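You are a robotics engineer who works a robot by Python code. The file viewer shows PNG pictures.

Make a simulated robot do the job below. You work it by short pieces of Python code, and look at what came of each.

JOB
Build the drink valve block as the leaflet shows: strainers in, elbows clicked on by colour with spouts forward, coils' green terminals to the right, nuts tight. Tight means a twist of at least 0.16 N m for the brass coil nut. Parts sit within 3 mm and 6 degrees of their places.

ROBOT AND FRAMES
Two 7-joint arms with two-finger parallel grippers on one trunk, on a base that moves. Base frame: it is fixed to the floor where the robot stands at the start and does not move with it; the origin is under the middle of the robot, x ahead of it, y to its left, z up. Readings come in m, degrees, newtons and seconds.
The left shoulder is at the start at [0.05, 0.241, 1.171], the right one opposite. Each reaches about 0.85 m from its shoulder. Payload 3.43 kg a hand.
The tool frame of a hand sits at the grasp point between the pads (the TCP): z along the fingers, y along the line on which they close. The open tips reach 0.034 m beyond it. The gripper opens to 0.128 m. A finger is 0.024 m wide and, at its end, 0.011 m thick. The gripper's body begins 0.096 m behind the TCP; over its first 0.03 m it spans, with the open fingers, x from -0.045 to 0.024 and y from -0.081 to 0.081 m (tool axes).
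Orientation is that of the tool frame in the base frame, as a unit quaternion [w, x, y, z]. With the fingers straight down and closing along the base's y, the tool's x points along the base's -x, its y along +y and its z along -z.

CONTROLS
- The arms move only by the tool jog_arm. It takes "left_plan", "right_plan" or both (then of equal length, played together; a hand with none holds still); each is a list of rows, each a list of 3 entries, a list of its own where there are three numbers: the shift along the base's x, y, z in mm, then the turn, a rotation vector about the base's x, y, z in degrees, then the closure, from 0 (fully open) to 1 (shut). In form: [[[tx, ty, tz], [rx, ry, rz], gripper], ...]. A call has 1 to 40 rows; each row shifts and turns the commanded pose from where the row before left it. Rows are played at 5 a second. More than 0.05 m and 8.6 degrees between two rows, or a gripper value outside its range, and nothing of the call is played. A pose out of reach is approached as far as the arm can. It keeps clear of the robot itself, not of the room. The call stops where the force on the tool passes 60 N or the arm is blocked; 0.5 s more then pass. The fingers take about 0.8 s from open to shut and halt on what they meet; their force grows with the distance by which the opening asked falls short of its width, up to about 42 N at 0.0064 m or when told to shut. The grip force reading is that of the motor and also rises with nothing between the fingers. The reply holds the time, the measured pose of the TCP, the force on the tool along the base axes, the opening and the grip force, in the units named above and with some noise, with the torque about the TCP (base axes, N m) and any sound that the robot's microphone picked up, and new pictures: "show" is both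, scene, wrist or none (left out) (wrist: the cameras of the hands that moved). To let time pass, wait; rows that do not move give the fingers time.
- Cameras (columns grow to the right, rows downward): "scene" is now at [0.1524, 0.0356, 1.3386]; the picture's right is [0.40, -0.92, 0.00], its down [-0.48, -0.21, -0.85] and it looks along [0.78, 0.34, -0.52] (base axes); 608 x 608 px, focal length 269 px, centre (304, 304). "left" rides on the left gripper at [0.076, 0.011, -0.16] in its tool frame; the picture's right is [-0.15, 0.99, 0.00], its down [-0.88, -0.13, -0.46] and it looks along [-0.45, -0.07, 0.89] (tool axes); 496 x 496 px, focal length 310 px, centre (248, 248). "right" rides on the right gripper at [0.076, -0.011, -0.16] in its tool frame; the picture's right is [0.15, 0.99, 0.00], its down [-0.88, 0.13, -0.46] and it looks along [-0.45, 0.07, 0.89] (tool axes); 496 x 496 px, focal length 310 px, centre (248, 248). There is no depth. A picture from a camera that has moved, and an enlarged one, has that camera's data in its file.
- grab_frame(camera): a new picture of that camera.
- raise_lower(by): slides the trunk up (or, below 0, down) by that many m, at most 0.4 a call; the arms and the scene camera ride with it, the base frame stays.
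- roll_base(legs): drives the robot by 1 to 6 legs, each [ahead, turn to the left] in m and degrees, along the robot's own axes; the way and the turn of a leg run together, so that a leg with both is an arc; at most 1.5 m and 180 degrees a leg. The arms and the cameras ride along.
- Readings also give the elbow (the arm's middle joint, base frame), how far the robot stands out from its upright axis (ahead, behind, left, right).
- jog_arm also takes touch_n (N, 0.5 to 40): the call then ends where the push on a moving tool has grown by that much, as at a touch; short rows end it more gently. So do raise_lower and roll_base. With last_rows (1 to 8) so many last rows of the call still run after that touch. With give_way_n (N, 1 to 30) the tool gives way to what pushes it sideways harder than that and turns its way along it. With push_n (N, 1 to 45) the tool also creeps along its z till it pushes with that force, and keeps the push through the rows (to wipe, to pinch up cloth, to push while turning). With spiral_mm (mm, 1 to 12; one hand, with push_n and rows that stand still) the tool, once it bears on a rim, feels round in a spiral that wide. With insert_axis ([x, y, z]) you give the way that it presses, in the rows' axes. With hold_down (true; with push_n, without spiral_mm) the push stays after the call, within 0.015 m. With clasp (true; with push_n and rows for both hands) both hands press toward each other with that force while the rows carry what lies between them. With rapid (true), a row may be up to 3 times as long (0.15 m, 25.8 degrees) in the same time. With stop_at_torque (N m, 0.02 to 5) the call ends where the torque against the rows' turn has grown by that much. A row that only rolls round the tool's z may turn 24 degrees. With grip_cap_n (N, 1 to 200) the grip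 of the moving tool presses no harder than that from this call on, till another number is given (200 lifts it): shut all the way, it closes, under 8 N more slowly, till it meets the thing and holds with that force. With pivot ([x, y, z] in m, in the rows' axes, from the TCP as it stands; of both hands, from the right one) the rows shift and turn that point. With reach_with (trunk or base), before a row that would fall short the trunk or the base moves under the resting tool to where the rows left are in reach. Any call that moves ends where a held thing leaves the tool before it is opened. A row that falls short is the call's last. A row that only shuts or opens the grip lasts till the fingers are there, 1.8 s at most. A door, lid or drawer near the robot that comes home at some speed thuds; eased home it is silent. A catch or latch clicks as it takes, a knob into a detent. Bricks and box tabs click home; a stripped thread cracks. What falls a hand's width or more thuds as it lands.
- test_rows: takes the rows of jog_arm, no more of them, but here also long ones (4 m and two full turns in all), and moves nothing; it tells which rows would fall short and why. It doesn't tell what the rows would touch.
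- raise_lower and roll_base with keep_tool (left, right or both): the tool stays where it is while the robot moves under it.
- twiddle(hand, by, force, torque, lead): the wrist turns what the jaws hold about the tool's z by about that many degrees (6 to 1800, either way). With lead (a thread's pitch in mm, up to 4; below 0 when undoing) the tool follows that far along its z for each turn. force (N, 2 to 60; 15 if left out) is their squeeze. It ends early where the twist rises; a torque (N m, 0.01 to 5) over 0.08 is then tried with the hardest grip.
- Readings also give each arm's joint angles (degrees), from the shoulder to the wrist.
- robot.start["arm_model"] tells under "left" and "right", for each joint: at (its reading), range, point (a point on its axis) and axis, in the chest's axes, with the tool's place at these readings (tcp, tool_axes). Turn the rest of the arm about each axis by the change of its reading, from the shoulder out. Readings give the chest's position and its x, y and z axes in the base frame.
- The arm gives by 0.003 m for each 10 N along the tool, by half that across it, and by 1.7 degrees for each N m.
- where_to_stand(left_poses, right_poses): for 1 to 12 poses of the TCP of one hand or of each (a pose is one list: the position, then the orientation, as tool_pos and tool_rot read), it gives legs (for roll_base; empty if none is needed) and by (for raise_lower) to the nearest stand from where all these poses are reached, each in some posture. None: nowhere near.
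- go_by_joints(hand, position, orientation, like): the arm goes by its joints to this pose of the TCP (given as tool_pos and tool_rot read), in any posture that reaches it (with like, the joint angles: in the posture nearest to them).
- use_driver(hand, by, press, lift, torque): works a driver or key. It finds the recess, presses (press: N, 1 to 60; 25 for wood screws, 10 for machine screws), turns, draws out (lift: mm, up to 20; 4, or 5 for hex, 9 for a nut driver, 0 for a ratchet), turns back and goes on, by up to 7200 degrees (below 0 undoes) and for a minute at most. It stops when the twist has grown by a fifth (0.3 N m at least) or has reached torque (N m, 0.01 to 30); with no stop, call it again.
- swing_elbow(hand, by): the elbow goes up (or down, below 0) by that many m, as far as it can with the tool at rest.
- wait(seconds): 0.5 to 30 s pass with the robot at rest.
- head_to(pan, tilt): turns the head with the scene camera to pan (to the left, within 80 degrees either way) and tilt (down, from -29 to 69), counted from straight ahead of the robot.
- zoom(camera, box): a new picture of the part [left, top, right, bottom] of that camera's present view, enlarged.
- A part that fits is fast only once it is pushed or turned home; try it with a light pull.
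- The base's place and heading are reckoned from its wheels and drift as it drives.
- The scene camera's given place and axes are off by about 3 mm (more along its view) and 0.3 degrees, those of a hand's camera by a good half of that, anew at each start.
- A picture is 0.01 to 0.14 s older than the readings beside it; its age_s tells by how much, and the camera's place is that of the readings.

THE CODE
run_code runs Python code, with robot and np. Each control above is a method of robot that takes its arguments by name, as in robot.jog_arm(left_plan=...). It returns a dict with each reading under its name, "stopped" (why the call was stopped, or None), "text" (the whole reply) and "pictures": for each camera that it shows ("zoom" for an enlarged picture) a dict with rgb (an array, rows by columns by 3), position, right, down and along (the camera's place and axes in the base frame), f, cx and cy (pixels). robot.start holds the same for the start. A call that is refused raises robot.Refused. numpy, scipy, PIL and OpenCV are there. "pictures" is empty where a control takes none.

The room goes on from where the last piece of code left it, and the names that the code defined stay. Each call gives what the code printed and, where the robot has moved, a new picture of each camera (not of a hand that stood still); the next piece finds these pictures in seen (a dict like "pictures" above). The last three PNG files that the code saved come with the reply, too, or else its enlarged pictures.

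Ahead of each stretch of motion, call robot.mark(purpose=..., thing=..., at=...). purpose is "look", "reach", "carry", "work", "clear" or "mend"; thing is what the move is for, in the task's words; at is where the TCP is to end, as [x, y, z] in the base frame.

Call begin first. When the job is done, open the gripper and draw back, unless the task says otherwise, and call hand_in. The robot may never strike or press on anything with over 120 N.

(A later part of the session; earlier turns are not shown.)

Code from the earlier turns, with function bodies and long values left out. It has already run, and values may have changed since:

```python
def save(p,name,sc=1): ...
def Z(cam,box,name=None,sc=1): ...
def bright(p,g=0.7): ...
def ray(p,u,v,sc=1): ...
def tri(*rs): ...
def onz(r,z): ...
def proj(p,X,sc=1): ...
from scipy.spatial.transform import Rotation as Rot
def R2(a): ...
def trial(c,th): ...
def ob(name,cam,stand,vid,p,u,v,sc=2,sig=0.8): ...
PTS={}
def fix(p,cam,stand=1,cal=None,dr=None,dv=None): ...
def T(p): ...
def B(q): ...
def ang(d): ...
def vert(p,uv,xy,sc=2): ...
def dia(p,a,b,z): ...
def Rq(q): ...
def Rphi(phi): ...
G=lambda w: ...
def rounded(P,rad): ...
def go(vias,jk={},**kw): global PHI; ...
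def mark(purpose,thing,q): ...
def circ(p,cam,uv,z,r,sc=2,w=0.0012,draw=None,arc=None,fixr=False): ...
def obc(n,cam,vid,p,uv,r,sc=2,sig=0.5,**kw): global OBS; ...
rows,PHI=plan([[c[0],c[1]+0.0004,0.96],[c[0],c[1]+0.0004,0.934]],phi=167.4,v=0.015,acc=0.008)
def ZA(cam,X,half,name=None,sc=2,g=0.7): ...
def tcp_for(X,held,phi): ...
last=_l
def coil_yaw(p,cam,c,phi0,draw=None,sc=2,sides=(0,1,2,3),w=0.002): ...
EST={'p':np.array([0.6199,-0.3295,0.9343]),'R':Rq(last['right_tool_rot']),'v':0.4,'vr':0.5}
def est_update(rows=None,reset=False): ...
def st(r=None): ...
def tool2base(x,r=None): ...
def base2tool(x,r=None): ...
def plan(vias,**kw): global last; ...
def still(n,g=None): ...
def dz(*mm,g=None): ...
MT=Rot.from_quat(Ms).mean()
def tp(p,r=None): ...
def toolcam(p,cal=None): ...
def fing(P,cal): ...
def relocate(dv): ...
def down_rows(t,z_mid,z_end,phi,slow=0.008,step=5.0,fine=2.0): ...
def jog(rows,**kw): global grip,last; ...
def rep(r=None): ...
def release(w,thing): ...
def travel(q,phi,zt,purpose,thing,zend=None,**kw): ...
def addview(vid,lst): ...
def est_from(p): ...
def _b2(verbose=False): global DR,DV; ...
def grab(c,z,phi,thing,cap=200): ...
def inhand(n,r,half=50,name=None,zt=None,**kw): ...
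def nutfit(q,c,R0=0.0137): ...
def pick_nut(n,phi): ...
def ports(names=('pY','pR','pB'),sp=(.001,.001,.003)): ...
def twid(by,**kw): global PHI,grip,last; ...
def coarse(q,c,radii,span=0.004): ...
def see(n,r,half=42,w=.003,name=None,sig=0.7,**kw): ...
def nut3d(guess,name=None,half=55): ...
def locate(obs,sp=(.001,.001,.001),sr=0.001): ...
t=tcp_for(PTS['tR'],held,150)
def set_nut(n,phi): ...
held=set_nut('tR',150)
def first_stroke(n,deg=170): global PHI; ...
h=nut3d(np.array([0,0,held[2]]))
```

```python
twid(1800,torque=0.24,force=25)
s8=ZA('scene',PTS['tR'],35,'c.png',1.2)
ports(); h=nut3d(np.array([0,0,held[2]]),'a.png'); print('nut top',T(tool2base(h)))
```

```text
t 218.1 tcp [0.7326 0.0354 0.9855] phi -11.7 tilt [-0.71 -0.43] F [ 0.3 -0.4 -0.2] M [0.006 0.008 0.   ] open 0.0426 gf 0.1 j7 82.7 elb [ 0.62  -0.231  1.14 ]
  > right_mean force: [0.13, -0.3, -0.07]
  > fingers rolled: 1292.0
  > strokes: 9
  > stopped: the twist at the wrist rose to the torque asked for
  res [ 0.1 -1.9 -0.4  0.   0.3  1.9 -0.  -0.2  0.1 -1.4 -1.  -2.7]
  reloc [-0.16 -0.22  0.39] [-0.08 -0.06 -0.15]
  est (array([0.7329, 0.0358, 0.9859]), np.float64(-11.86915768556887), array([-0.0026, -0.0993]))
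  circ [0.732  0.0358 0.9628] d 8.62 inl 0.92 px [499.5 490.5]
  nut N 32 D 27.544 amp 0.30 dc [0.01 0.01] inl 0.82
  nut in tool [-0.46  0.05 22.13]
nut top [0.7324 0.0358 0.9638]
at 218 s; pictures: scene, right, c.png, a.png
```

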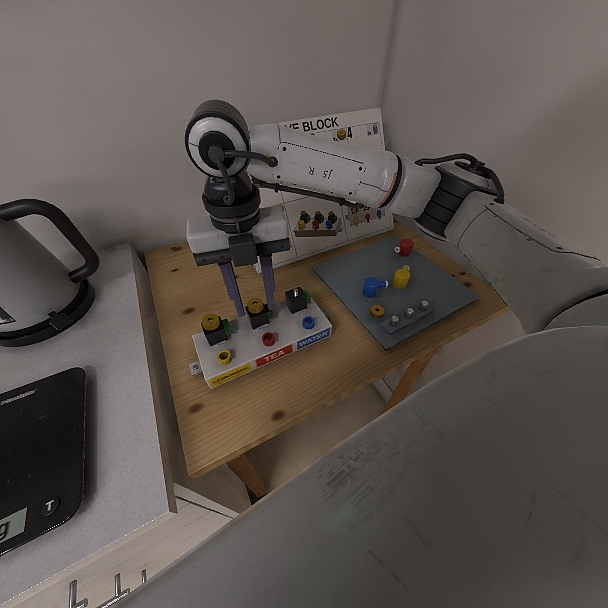

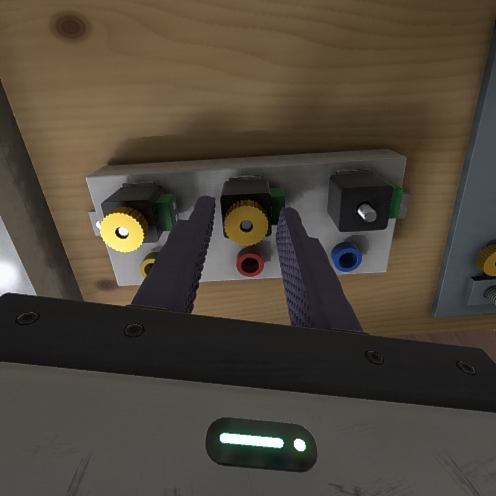

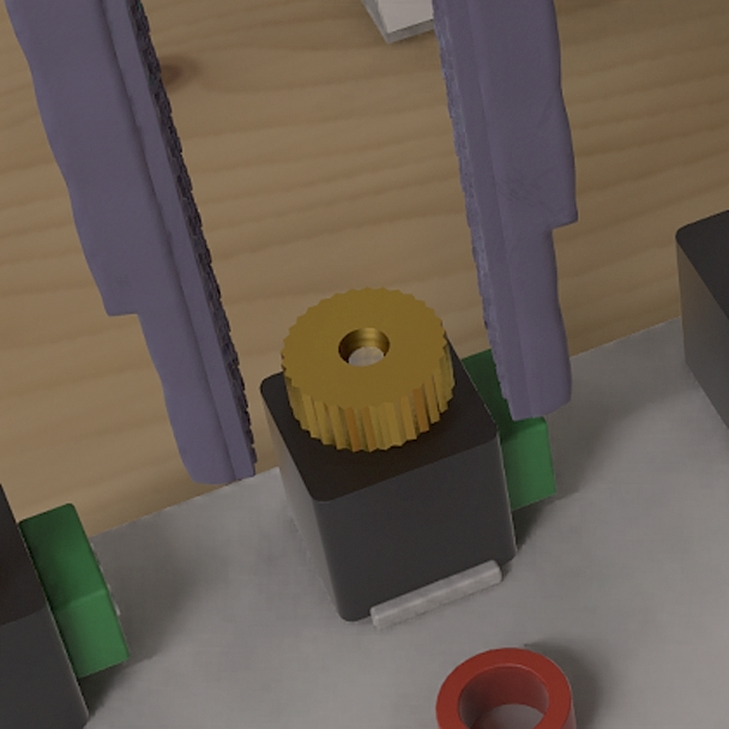

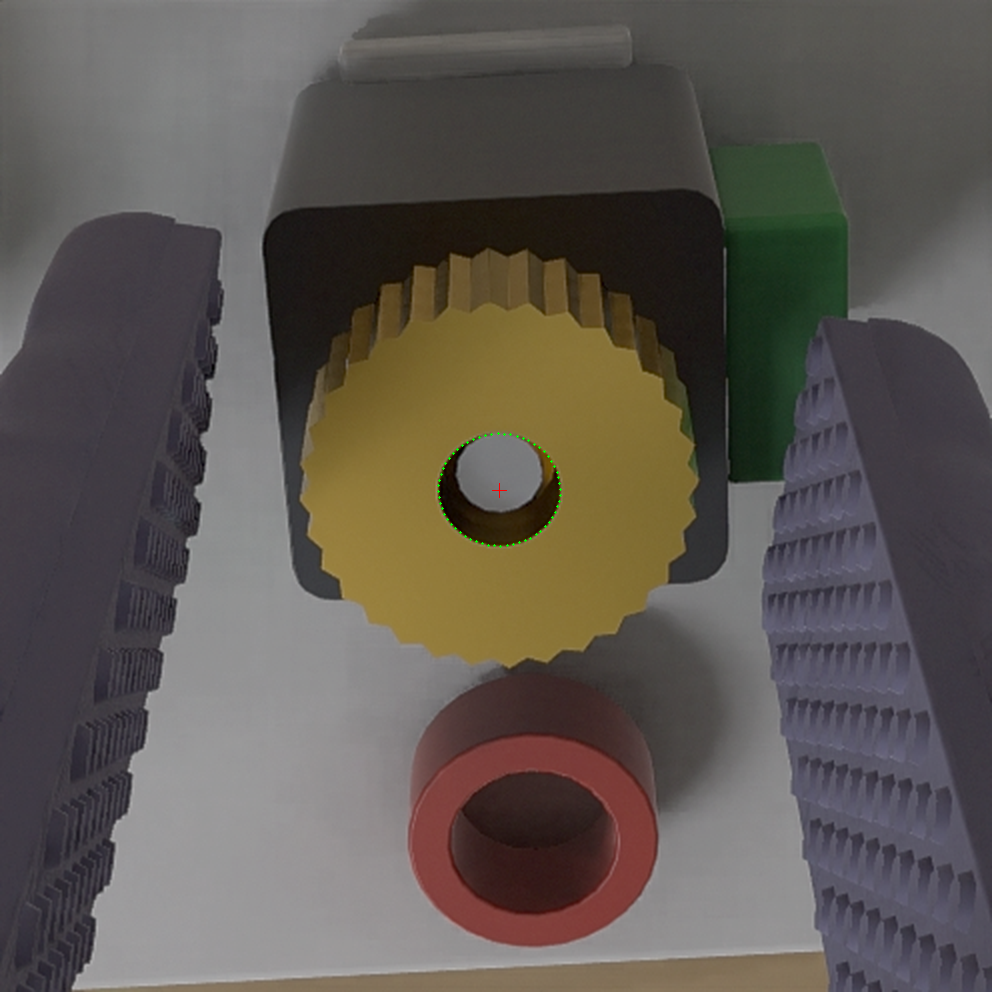

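```python
def camR():
    p=robot.grab_frame(camera='right')['pictures']['right']; return Rot.from_matrix(np.stack([p['right'],p['down'],p['along']],1))*MT.inv()
def tilt(R): return np.degrees(T(R.as_matrix()[:,2])[:2]).round(2)
Rc=camR(); print(tilt(Rc),tilt(Rq(last['right_tool_rot'])))
EST['R']=Rot.concatenate([Rc,Rq(last['right_tool_rot'])]).mean()
PTS['NY']=np.r_[PTS['tY'][:2],0.963]; PTS['NR']=np.r_[PTS['tR'][:2],0.963]; PTS['NB']=np.r_[PTS['tB'][:2],0.963]
locate([see('pR',.00755),see('pB',.00755),see('NY',.0043,sig=1.5),see('NR',.0043,sig=1.5)],sp=(.002,.002,.002),sr=0.002); print(st()); EST['vr']=0.3
c=T(PTS['n2'])
travel([c[0],c[1],0.958],5,1.04,'reach','brass coil nut',0.926,rad=0.04,rs=(0.025,0.005),g=G(0.04))
print(tilt(camR()))
h=nut3d(base2tool(PTS['n2']),'a.png')
```

```text
[-0.61 -0.4 ] [-0.71 -0.43]
  circ [0.6799 0.0357 0.9253] d 15.33 inl 0.95 px [508.2 479.7]
  circ [ 0.68   -0.0445  0.9253] d 15.24 inl 0.90 px [494.2 489.2]
  circ [0.7318 0.116  0.963 ] d 8.63 inl 0.96 px [518.3 497.8]
  circ [0.7318 0.0357 0.963 ] d 8.64 inl 0.92 px [512.3 489.2]
  res [-0.3  0.4 -0.1  0.3  0.3 -0.1  0.4 -1.1  0.3  0.4 -0.5 -0.4  0.5 -1. ]
  reloc [ 0.72  0.38 -0.84] [-0.05  0.06 -0.12]
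(array([0.7336, 0.0362, 0.9851]), np.float64(-11.842128317599473), array([-0.7357, -0.4152]))
t 221.1 tcp [ 0.6549 -0.1899  0.9587] phi 5.2 tilt [-0.11  0.03] F [-0.2 -0.7 -0.5] M [-0.01  0.02  0.03] open 0.0396 gf 0.0 j7 42.0 elb [ 0.436 -0.398  1.172]
  innov [-1.4 -1.2  0.7] [-0.04  0.11  0.23]
[-0.04  0.05]
  circ [ 0.6574 -0.189   0.9036] d 8.59 inl 1.00 px [499.2 495.2]
  nut N 32 D 27.306 amp 0.26 dc [0.03 0.  ] inl 1.0
  nut in tool [ 0.91  0.39 55.12]
at 221 s; pictures: scene, right, a.png
```

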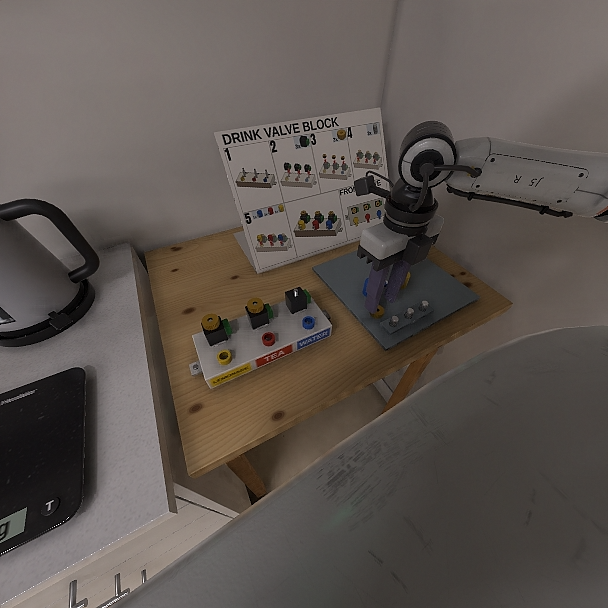

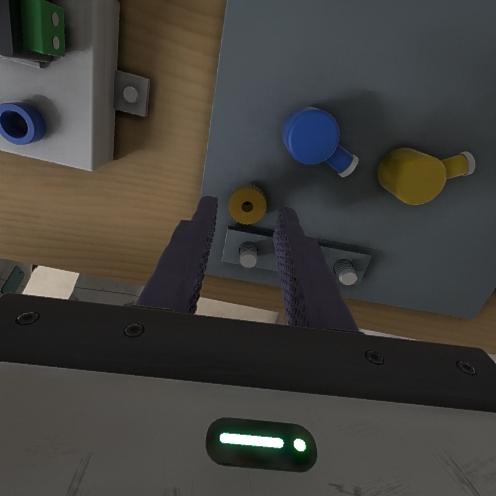

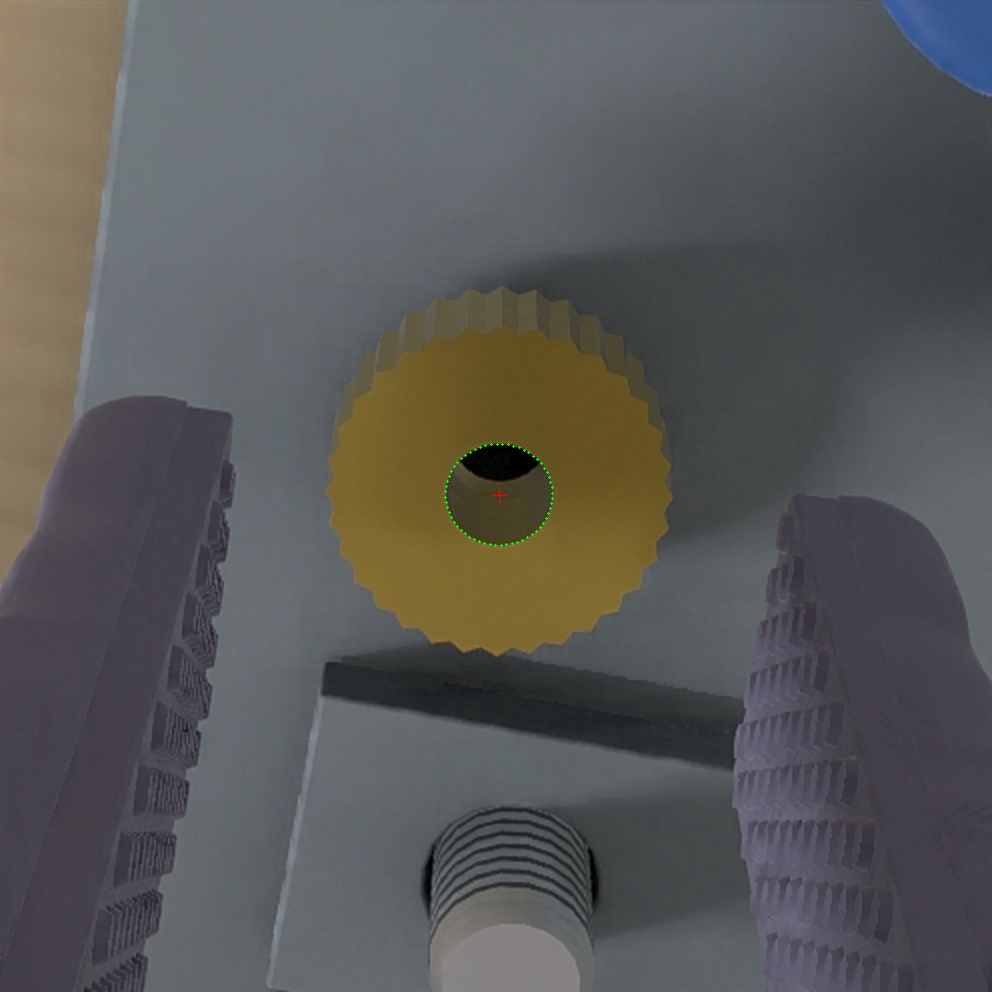

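```python
locate([see('n2',.0043),see('s1',.00578),see('s3',.00578)],sp=(.002,.002,.002),sr=0.0015)
eB1=ZA('right',PTS['eB'],60); eY1=ZA('right',PTS['eY'],70)
held=pick_nut('n2',5)
assert abs(last['right_opening']-0.027)<0.002
t=tcp_for(PTS['tB'],held,130)
travel([t[0],t[1],1.004],130,1.024,'carry','brass coil nut',0.992,v=0.034,acc=0.006,rs=(0.03,0.004),rad=0.035)
ports(('pR','pB'),sp=(.001,.001,.001))
held=nut3d(held); print(T(tool2base(held)),T(PTS['tB'])); s8=ZA('scene',PTS['tB'],35,'c.png',1.2)
```

```text
circ [ 0.6575 -0.189   0.9036] d 8.61 inl 1.00 px [500.3 494.8]
  circ [ 0.6192 -0.1992  0.9136] d 11.58 inl 0.94 px [503.7 486.1]
  circ [ 0.6222 -0.279   0.9136] d 11.59 inl 0.88 px [498.6 482.2]
  res [-0.3  0.3  0.1 -0.   0.2 -0.3 -0.5 -0.2  0.1  0.1  0.2  0.7]
  reloc [-0.99  0.26  0.2 ] [0.01 0.02 0.06]
  circ [ 0.6564 -0.1887  0.9036] d 8.59 inl 1.00 px [499.2 495.2]
  nut N 32 D 27.331 amp 0.27 dc [0.03 0.  ] inl 1.0
  nut in tool [ 0.91  0.39 55.12]
shift [0.1335 0.0736 0.5399]
t 222.4 tcp [ 0.6568 -0.1893  0.9259] phi 5.1 tilt [-0.11  0.03] F [0.  0.  0.1] M [ 0.045  0.041 -0.01 ] open 0.0396 gf 0.1 j7 41.7 elb [ 0.437 -0.395  1.164]
  innov [ 0.4 -0.6 -0.2] [-0.04  0.11  0.13]
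t 223.1 tcp [ 0.6564 -0.1893  0.9258] phi 5.1 tilt [ 0.3  -0.21] F [0.1 0.  0.4] M [ 0.016 -0.012 -0.01 ] open 0.0265 gf 42.4 j7 42.1 elb [ 0.437 -0.398  1.166]
  > right_mean force: [-0.07, 0.15, -0.1]
  innov [ 0.1 -0.6 -0.3] [ 0.02 -0.37  0.08]
  circ [ 0.6551 -0.1889  0.9036] d 8.68 inl 1.00 px [488.6 489.4]
  nut N 32 D 27.558 amp 0.27 dc [ 0.01 -0.03] inl 0.85
  nut in tool [-0.82 -0.   21.45]
t 227.6 tcp [ 0.7332 -0.0437  1.0041] phi 130.1 tilt [-0.01  0.49] F [-1.1  0.2 -1. ] M [-0.02 -0.01  0.03] open 0.0265 gf 41.5 j7 -67.4 elb [ 0.577 -0.298  1.183]
  innov [ 0.8 -0.3  0.1] [0.38 0.31 0.09]
  res [-0.  -0.1  0.1  0.  -0.6  1.1 -0.2  0.3  0.2  0.1]
  reloc [ 0.19  1.26 -0.19] [0.01 0.01 0.01]
  est (array([ 0.7327, -0.0421,  1.0038]), np.float64(130.01410033069044), array([0.0017, 0.0607]))
  circ [ 0.7332 -0.0427  0.9824] d 8.64 inl 1.00 px [488.7 507. ]
  nut N 32 D 27.360 amp 0.26 dc [-0.    0.01] inl 0.84
  nut in tool [-0.89  0.   21.72]
[ 0.7333 -0.0428  0.9821] [ 0.733  -0.044   0.9596]
at 228 s; pictures: scene, right, b.png, c.png
```

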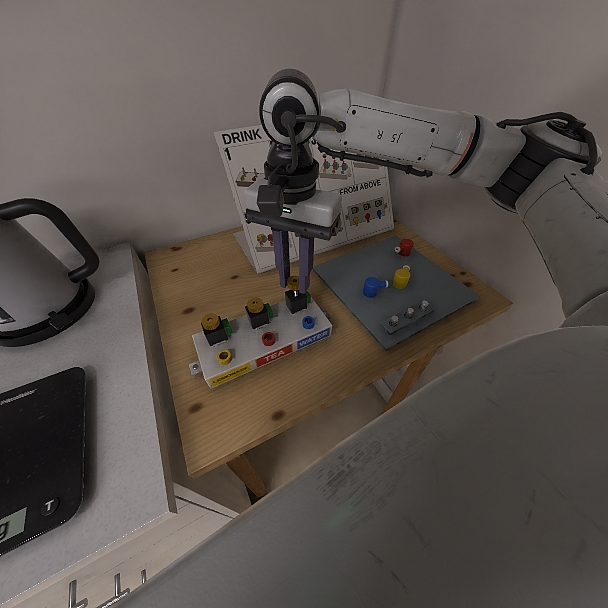

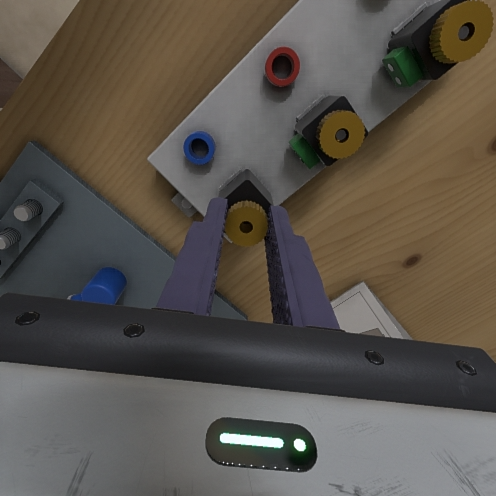

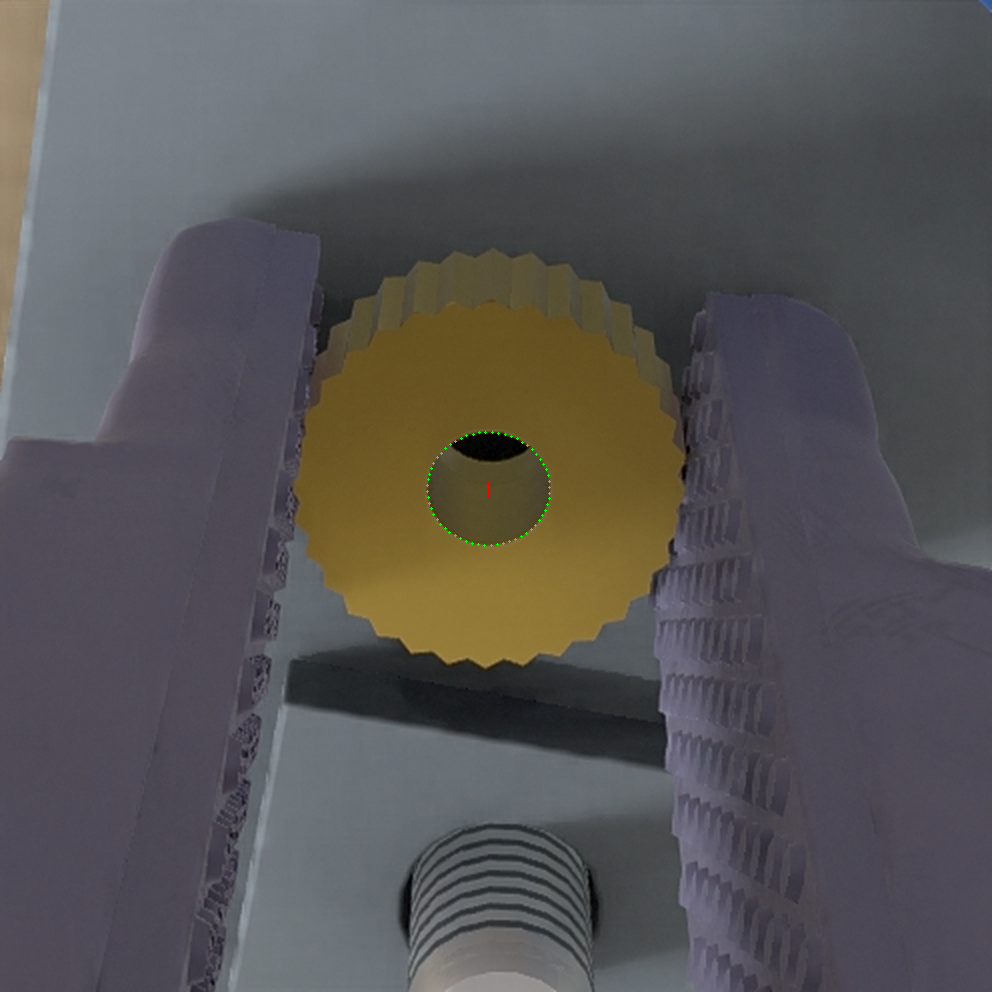

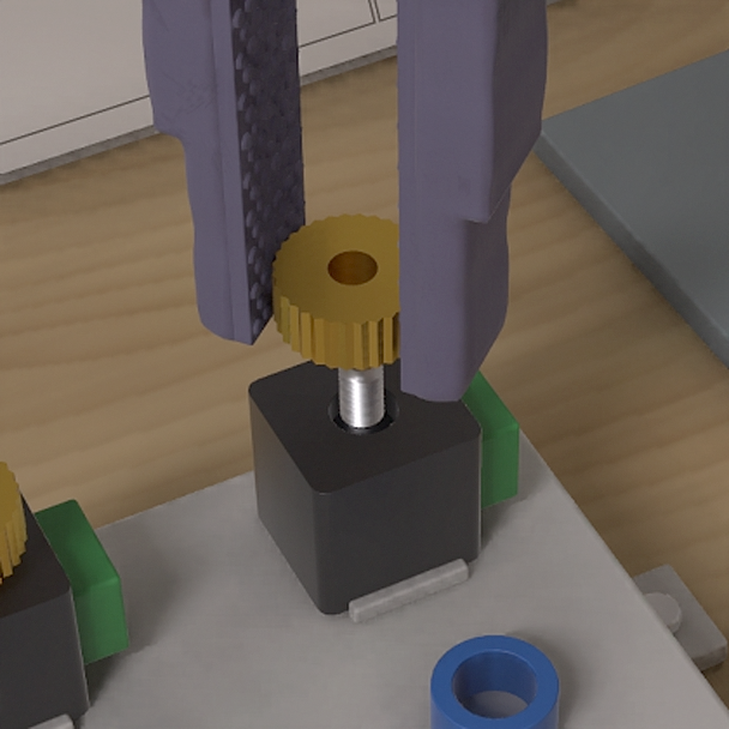

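```python
t=tcp_for(PTS['tB'],held,130); zc=0.9682+held[2]
mark('carry','brass coil nut',[t[0],t[1],zc])
jog(down_rows(t,1.0005,zc-0.004,130,slow=0.02,fine=1.5),touch_n=4)
ports(('pR','pB')); held=nut3d(held,'a.png'); print('nut top',T(tool2base(held)),T(PTS['tB']),tilt(camR()))
```

```text
t 230.2 tcp [ 0.7321 -0.0442  0.9898] phi 130.0 tilt [-0.33  0.16] F [1.1 0.3 1.1] M [0.061 0.029 0.01 ] open 0.0265 gf 42.0 j7 -67.4 elb [ 0.579 -0.301  1.184]
  > stopped in row 10 (right hand): the force on the tool changed by as much as was asked; the commanded pose now lies on the row's line, as far along as the tool got
  res [ 0.5  0.5 -0.5 -0.5 -0.3  0.1  0.   0.   0.1 -0.8]
  reloc [-0.19  0.21  0.12] [ 0.    0.   -0.04]
  est (array([ 0.7322, -0.0431,  0.9899]), np.float64(129.9562675317339), array([-0.0018,  0.0043]))
  circ [ 0.7327 -0.0437  0.9682] d 8.65 inl 0.98 px [489.3 506.4]
  nut N 32 D 27.393 amp 0.27 dc [ 0.01 -0.  ] inl 0.87
  nut in tool [-0.87  0.02 21.77]
nut top [ 0.7328 -0.0437  0.9682] [ 0.733  -0.044   0.9596] [-0.27  0.28]
at 230 s; pictures: scene, right, a.png
```

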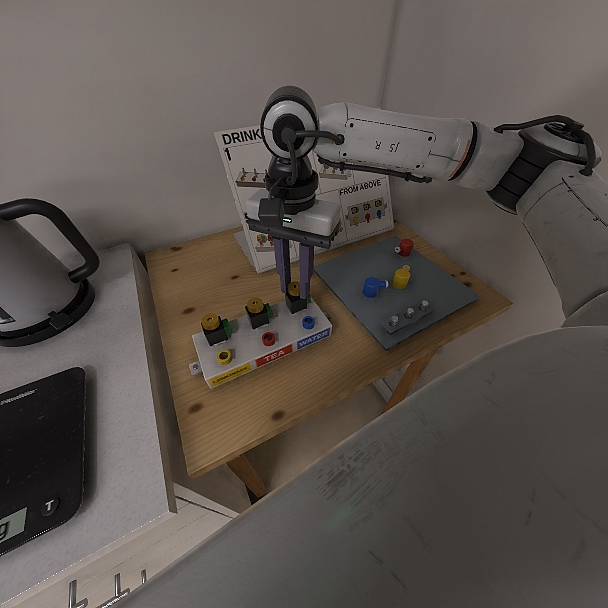

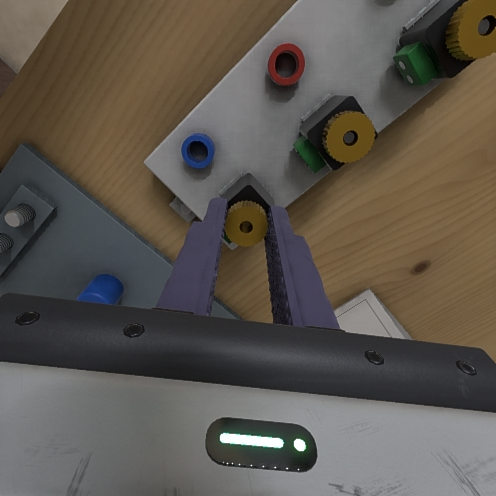

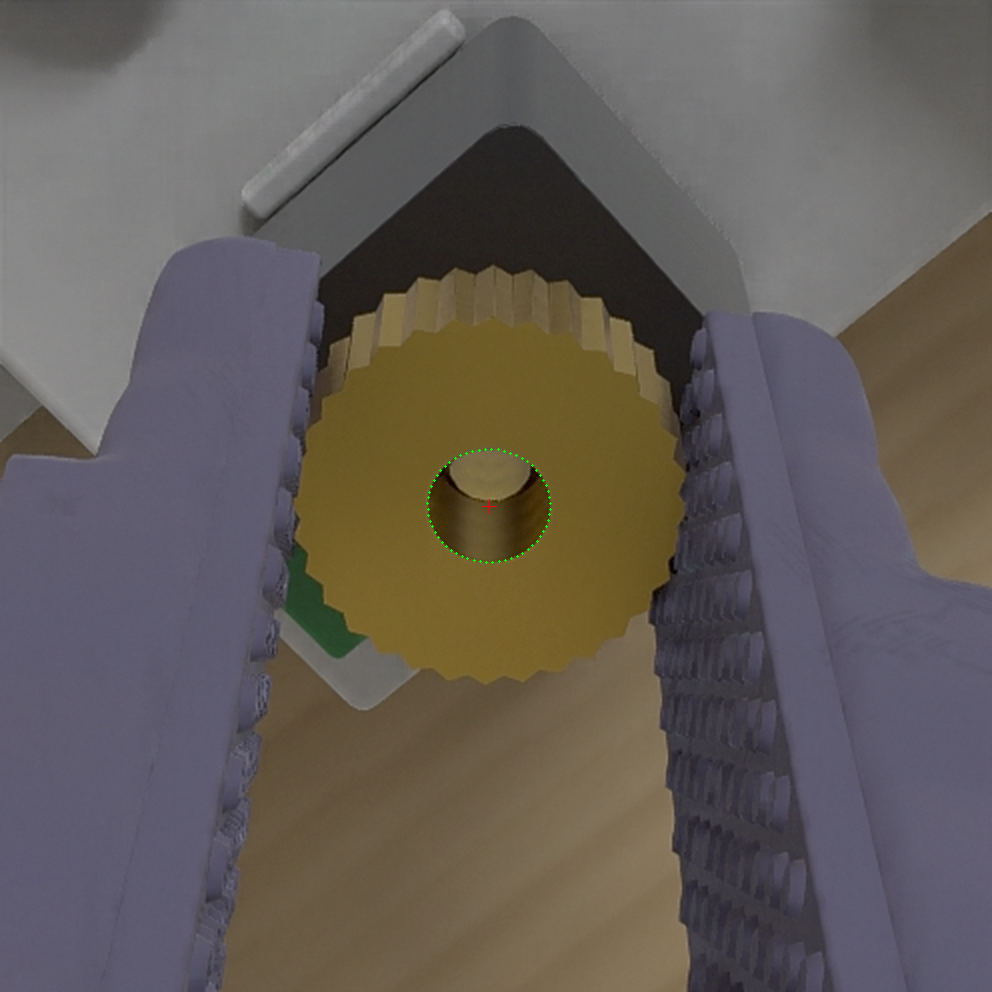

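```python
first_stroke('tB')
twid(1800,torque=0.24,force=25)
s8=ZA('scene',PTS['tB'],35,'c.png',1.2)
Rc=camR(); print(tilt(Rc),tilt(Rq(last['right_tool_rot'])))
EST['R']=Rot.concatenate([Rc,Rq(last['right_tool_rot'])]).mean()
h=nut3d(np.array([0,0,held[2]]),'a.png'); print('nut top',T(tool2base(h)))
```

```text
t 234.5 tcp [ 0.7324 -0.0437  0.9897] phi -40.4 tilt [0.07 0.09] F [-2.3  1.7  0.3] M [ 0.19  -0.162  0.02 ] open 0.0265 gf 41.8 j7 102.7 elb [ 0.58  -0.299  1.187]
  innov [-1.2  0.8  0.7] [ 0.12  0.   -0.33]
t 237.2 tcp [ 0.7325 -0.0446  0.9901] phi 130.4 tilt [0.16 0.17] F [ 1.  -0.8  0.2] M [ 0.01 -0.02 -0.02] open 0.0358 gf 0.1 j7 -67.7 elb [ 0.58 -0.3   1.18]
  innov [-0.5 -0.6  0.7] [ 0.23 -0.03  0.5 ]
t 296.4 tcp [ 0.732  -0.044   0.9868] phi 91.9 tilt [-0.16  0.31] F [-0.5 -0.9  0.6] M [-0.026 -0.017  0.01 ] open 0.0422 gf 0.1 j7 -29.2 elb [ 0.586 -0.289  1.13 ]
  > right_mean force: [-0.34, 0.26, 0.06]
  > fingers rolled: 1356.0
  > strokes: 10
  > stopped: the twist at the wrist rose to the torque asked for
[-0.04  0.34] [-0.16  0.31]
  circ [ 0.7328 -0.0442  0.965 ] d 8.49 inl 0.88 px [470.7 499.3]
  nut N 32 D 27.165 amp 0.28 dc [-0.01  0.  ] inl 0.7
  nut in tool [-0.98 -0.01 23.34]
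nut top [ 0.7329 -0.0449  0.9635]
at 296 s; pictures: scene, right, c.png, a.png
```

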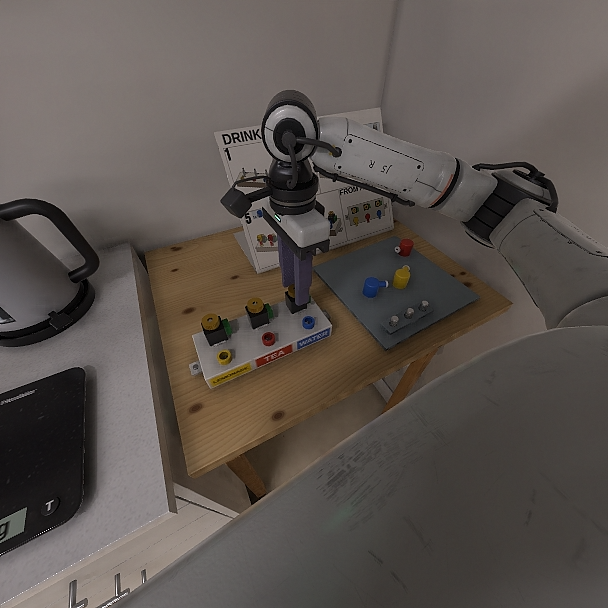

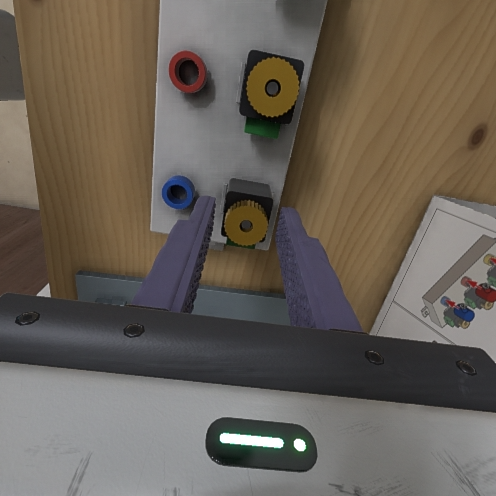

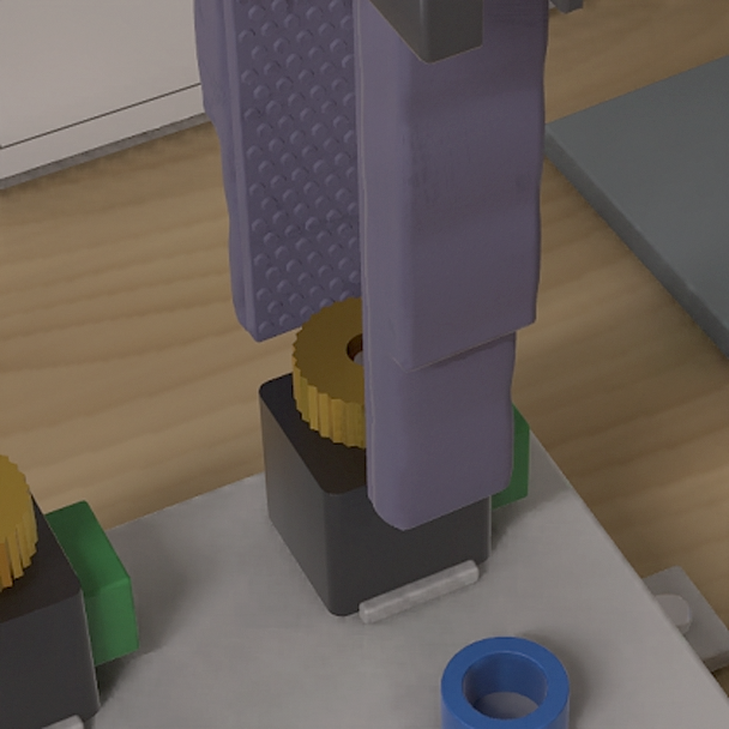

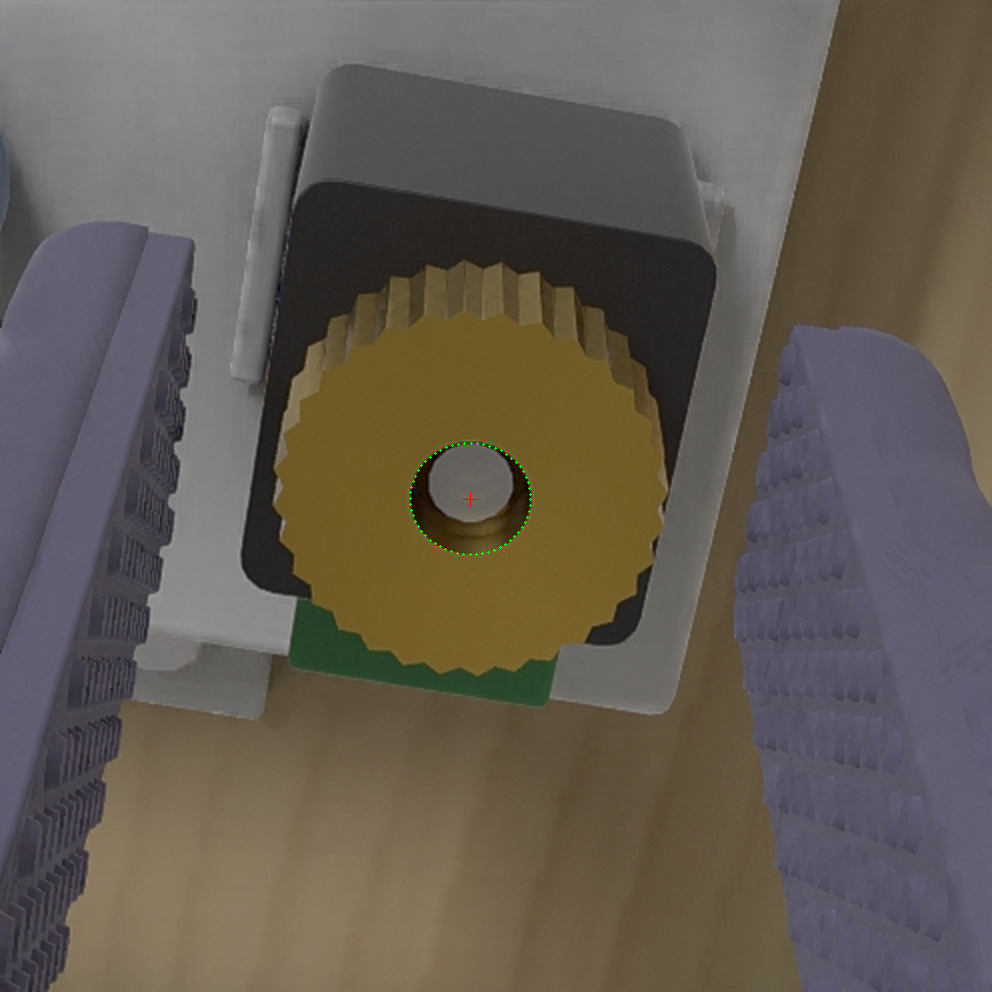

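```python
locate([see('pR',.00755),see('pB',.00755),see('NB',.0043,sig=1.5),see('NR',.0043,sig=1.5)],sp=(.002,.002,.002),sr=0.002); print(st()); EST['vr']=0.2
c=T(PTS['s1'])
travel([c[0],c[1],0.962],140,1.035,'reach','strainer',0.9376,rad=0.04,rs=(0.025,0.005),g=G(0.028),gs=(0.35,0.7))
print(tilt(camR()))
o1=see('s1',.00578,name='a.png',half=55); print(c)
```

```text
circ [0.6806 0.0349 0.9253] d 15.20 inl 0.91 px [457.  531.5]
  circ [ 0.6809 -0.045   0.9253] d 15.11 inl 0.88 px [472.6 515.6]
  circ [ 0.733  -0.0451  0.963 ] d 8.59 inl 0.92 px [462.9 512.7]
  circ [0.7328 0.035  0.963 ] d 8.64 inl 1.00 px [447.1 534.2]
  res [ 0.6 -0.4 -0.6  0.1  0.1 -0.2 -0.2  0.7 -0.2  0.5 -0.1  0.2  0.2 -1.6]
  reloc [ 0.01  1.   -0.15] [ 0.02  0.02 -0.18]
(array([ 0.7329, -0.043 ,  0.9866]), np.float64(91.71153784403009), array([-0.1017,  0.3551]))
t 299.1 tcp [ 0.6162 -0.1981  0.9633] phi 139.7 tilt [0.07 0.09] F [-0.   0.1  1. ] M [-0.016  0.012 -0.01 ] open 0.0272 gf 0.1 j7 -92.6 elb [ 0.401 -0.405  1.173]
  innov [-1.9  0.9  1.3] [ 0.11 -0.   -0.26]
[0.01 0.11]
  circ [ 0.6186 -0.1999  0.9136] d 11.49 inl 0.93 px [477.7 509.8]
[ 0.6181 -0.199   0.9136]
at 299 s; pictures: scene, right, a.png
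```

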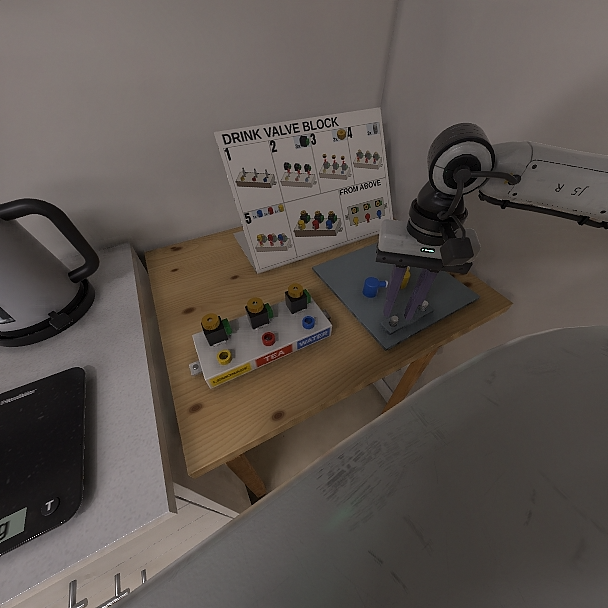

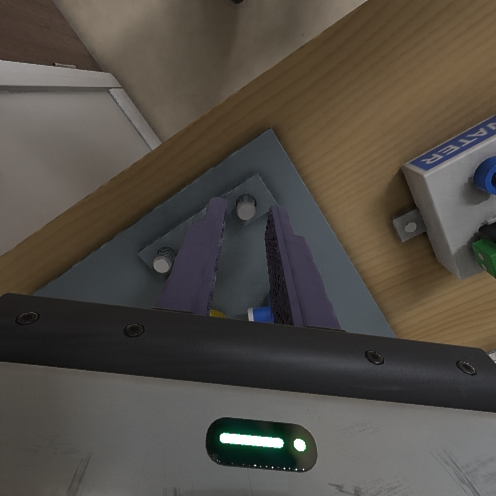

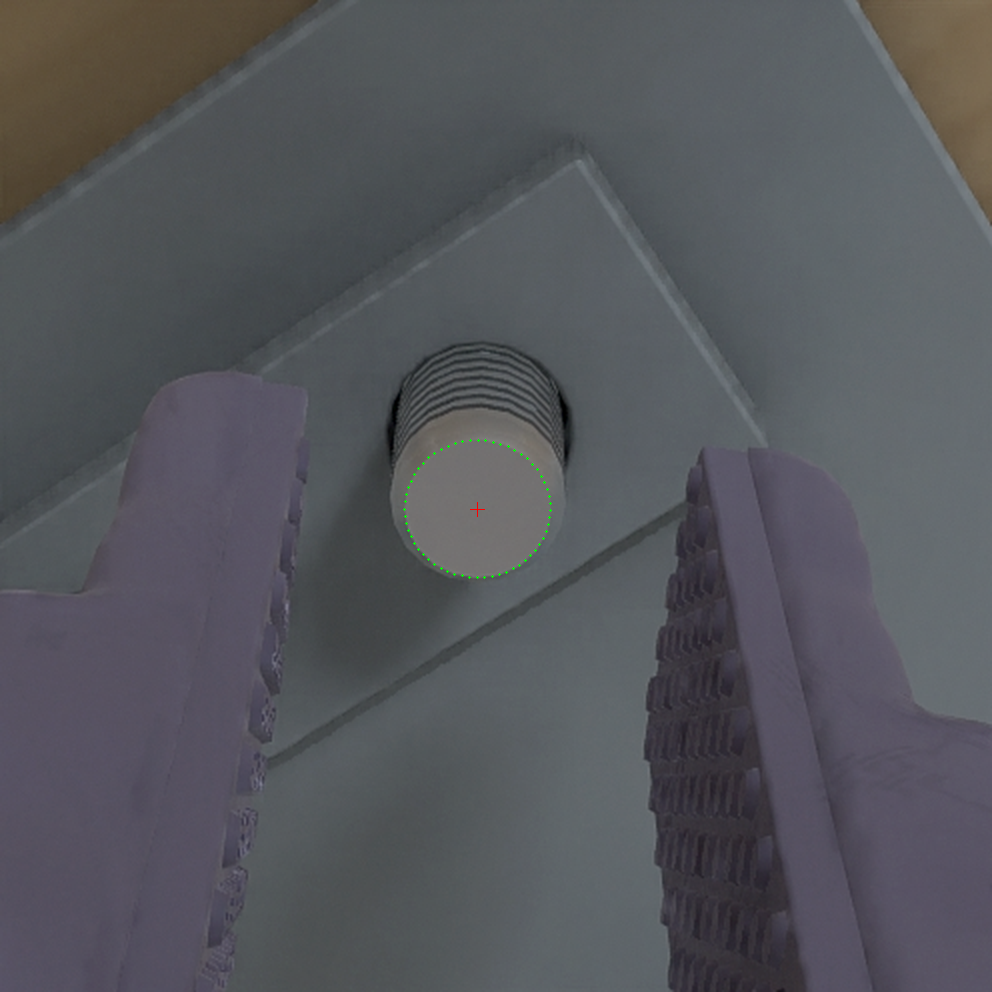

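```python
locate([o1,see('s3',.00578)],sp=(.002,.002,.002),sr=0.0015)
def grab_s(n,phi):
    c=T(PTS[n]); z=c[2]+0.0235; mark('reach','strainer',[c[0],c[1],z]); z0=st()[0][2]
    go([[c[0],c[1],z0-0.01],[c[0],c[1],z]],phi=phi,v=0.012,acc=0.008,rad=0.008)
    jog(still(1,G(0.0098)))
grab_s('s1',140)
o1=see('s1',.00578,name='a.png',half=55); o3=see('s3',.00578); print(T(PTS['s1']),T(PTS['s3'])); s8=ZA('scene',PTS['s1'],30,'c.png',1.2)
```

```text
circ [ 0.622  -0.2793  0.9136] d 11.53 inl 0.93 px [487.8 500. ]
  res [ 0.4  0.4 -0.3 -0.3 -0.7  0.1  0.6  0.1  0.1 -0.6]
  reloc [-0.98  1.08  1.13] [ 0.01  0.01 -0.05]
t 300.2 tcp [ 0.6199 -0.1997  0.9369] phi 139.7 tilt [0. 0.] F [-0.3  0.1  0. ] M [ 0.008 -0.006 -0.04 ] open 0.0272 gf 0.1 j7 -93.0 elb [ 0.399 -0.405  1.17 ]
  innov [ 1.9 -0.8 -0.2] [ 0.   -0.   -0.26]
t 301.7 tcp [ 0.6199 -0.1998  0.9369] phi 140.1 tilt [0. 0.] F [ 0.4  0.3 -0.1] M [0.02 0.01 0.03] open 0.0126 gf 20.2 j7 -93.3 elb [ 0.399 -0.405  1.17 ]
  > right_mean force: [0.05, 0.21, -0.06]
  innov [ 1.7 -0.8 -0.2] [ 0.  -0.   0.1]
  circ [ 0.6181 -0.1989  0.9136] d 11.65 inl 0.88 px [465.2 491.8]
  circ [ 0.6212 -0.2789  0.9136] d 11.61 inl 0.97 px [473.6 482.9]
[ 0.6181 -0.199   0.9136] [ 0.6212 -0.2789  0.9136]
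at 302 s; pictures: scene, right, a.png, c.png
```

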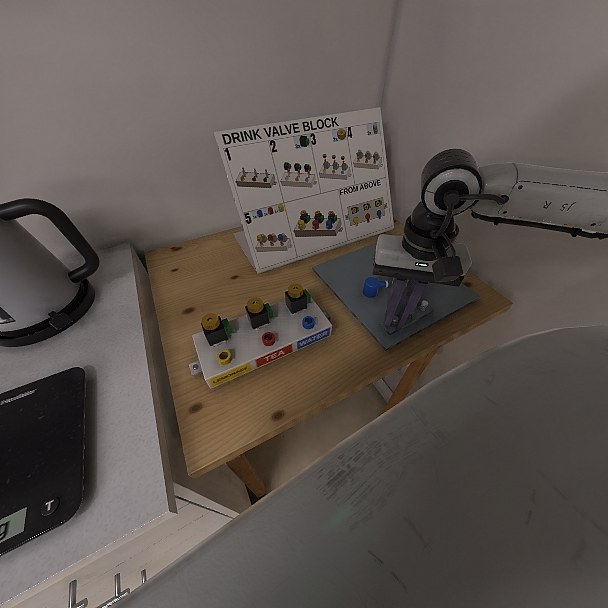

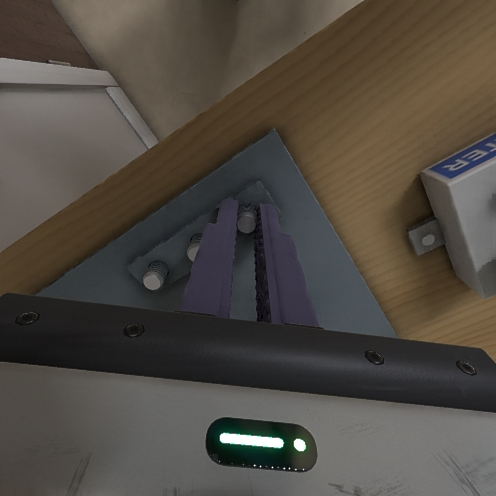

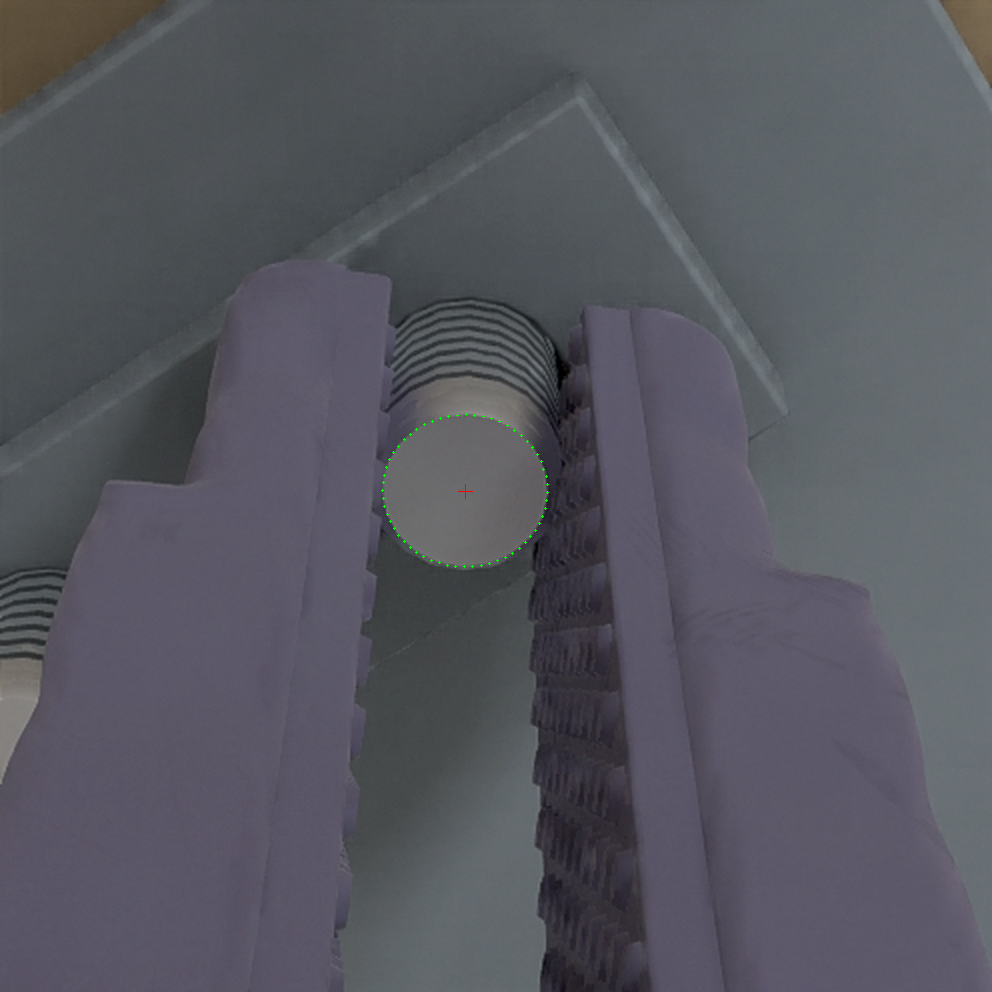

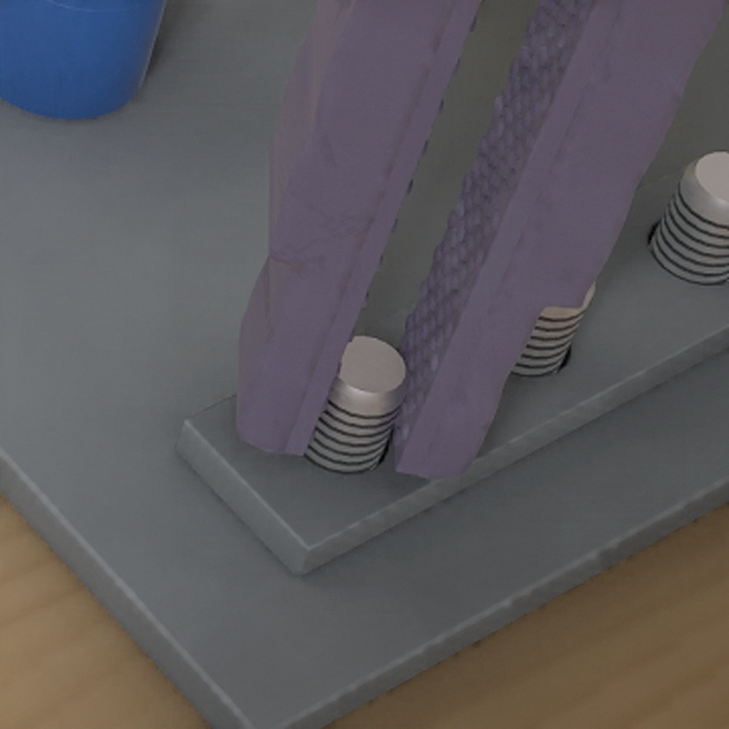

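```python
def s_hand(zt,name=None):
    X=tool2base([0,0,zt]); p=ZA('right',X,45,name); q=fix(p,'right'); X=coarse(q,X,[.0058],0.003)
    cc,_,_=circ(p,'right',proj(q,X,2),X[2],.0058,w=.0004,draw=name); h=base2tool(cc); print('  held',(h*1000).round(2)); return h
def carry_s(n,phi):
    global held
    held=s_hand(st()[0][2]-PTS['s1'][2]); t=tcp_for(PTS[n],held,phi)
    travel([t[0],t[1],0.981],phi,1.008,'carry','strainer',0.962,v=0.034,acc=0.005,rs=(0.03,0.004),rad=0.04)
    ports(sp=(.001,.001,.001)) if n!='pB' else ports(('pR','pB'),sp=(.001,.001,.001))
    held=s_hand(held[2],'a.png'); print(T(tool2base(held)),T(PTS[n]),tilt(camR())); ZA('scene',PTS[n]+[0,0,.01],25,'c.png',1.2)
carry_s('pY',160)
```

```text
circ [ 0.6181 -0.1988  0.9136] d 11.61 inl 0.88 px [458.4 490.5]
  held [ 0.27  0.06 23.48]
t 305.7 tcp [0.6816 0.1142 0.9815] phi 159.9 tilt [-0.06 -0.1 ] F [-0.8 -0.2  0.4] M [-0.006 -0.008  0.03 ] open 0.0126 gf 20.2 j7 -74.0 elb [ 0.641 -0.18   1.177]
  innov [ 0.3 -1.8  0.5] [-0.11 -0.02 -0.14]
  res [-0.8  0.9  1.6 -0.9 -0.9 -0.   0.7 -1.1 -0.3 -0.4 -0.2 -1.1]
  reloc [-0.14 -1.47 -0.31] [-0.02 -0.01 -0.06]
  est (array([0.6811, 0.1144, 0.9807]), np.float64(159.92387140770404), array([-0.0078, -0.0333]))
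  circ [0.681  0.1145 0.9572] d 11.78 inl 0.83 px [491.1 481.5]
  held [ 0.13  0.06 23.48]
[0.681  0.1145 0.9572] [0.681  0.1161 0.9253] [-0.11 -0.13]
at 306 s; pictures: scene, right, a.png, c.png
```

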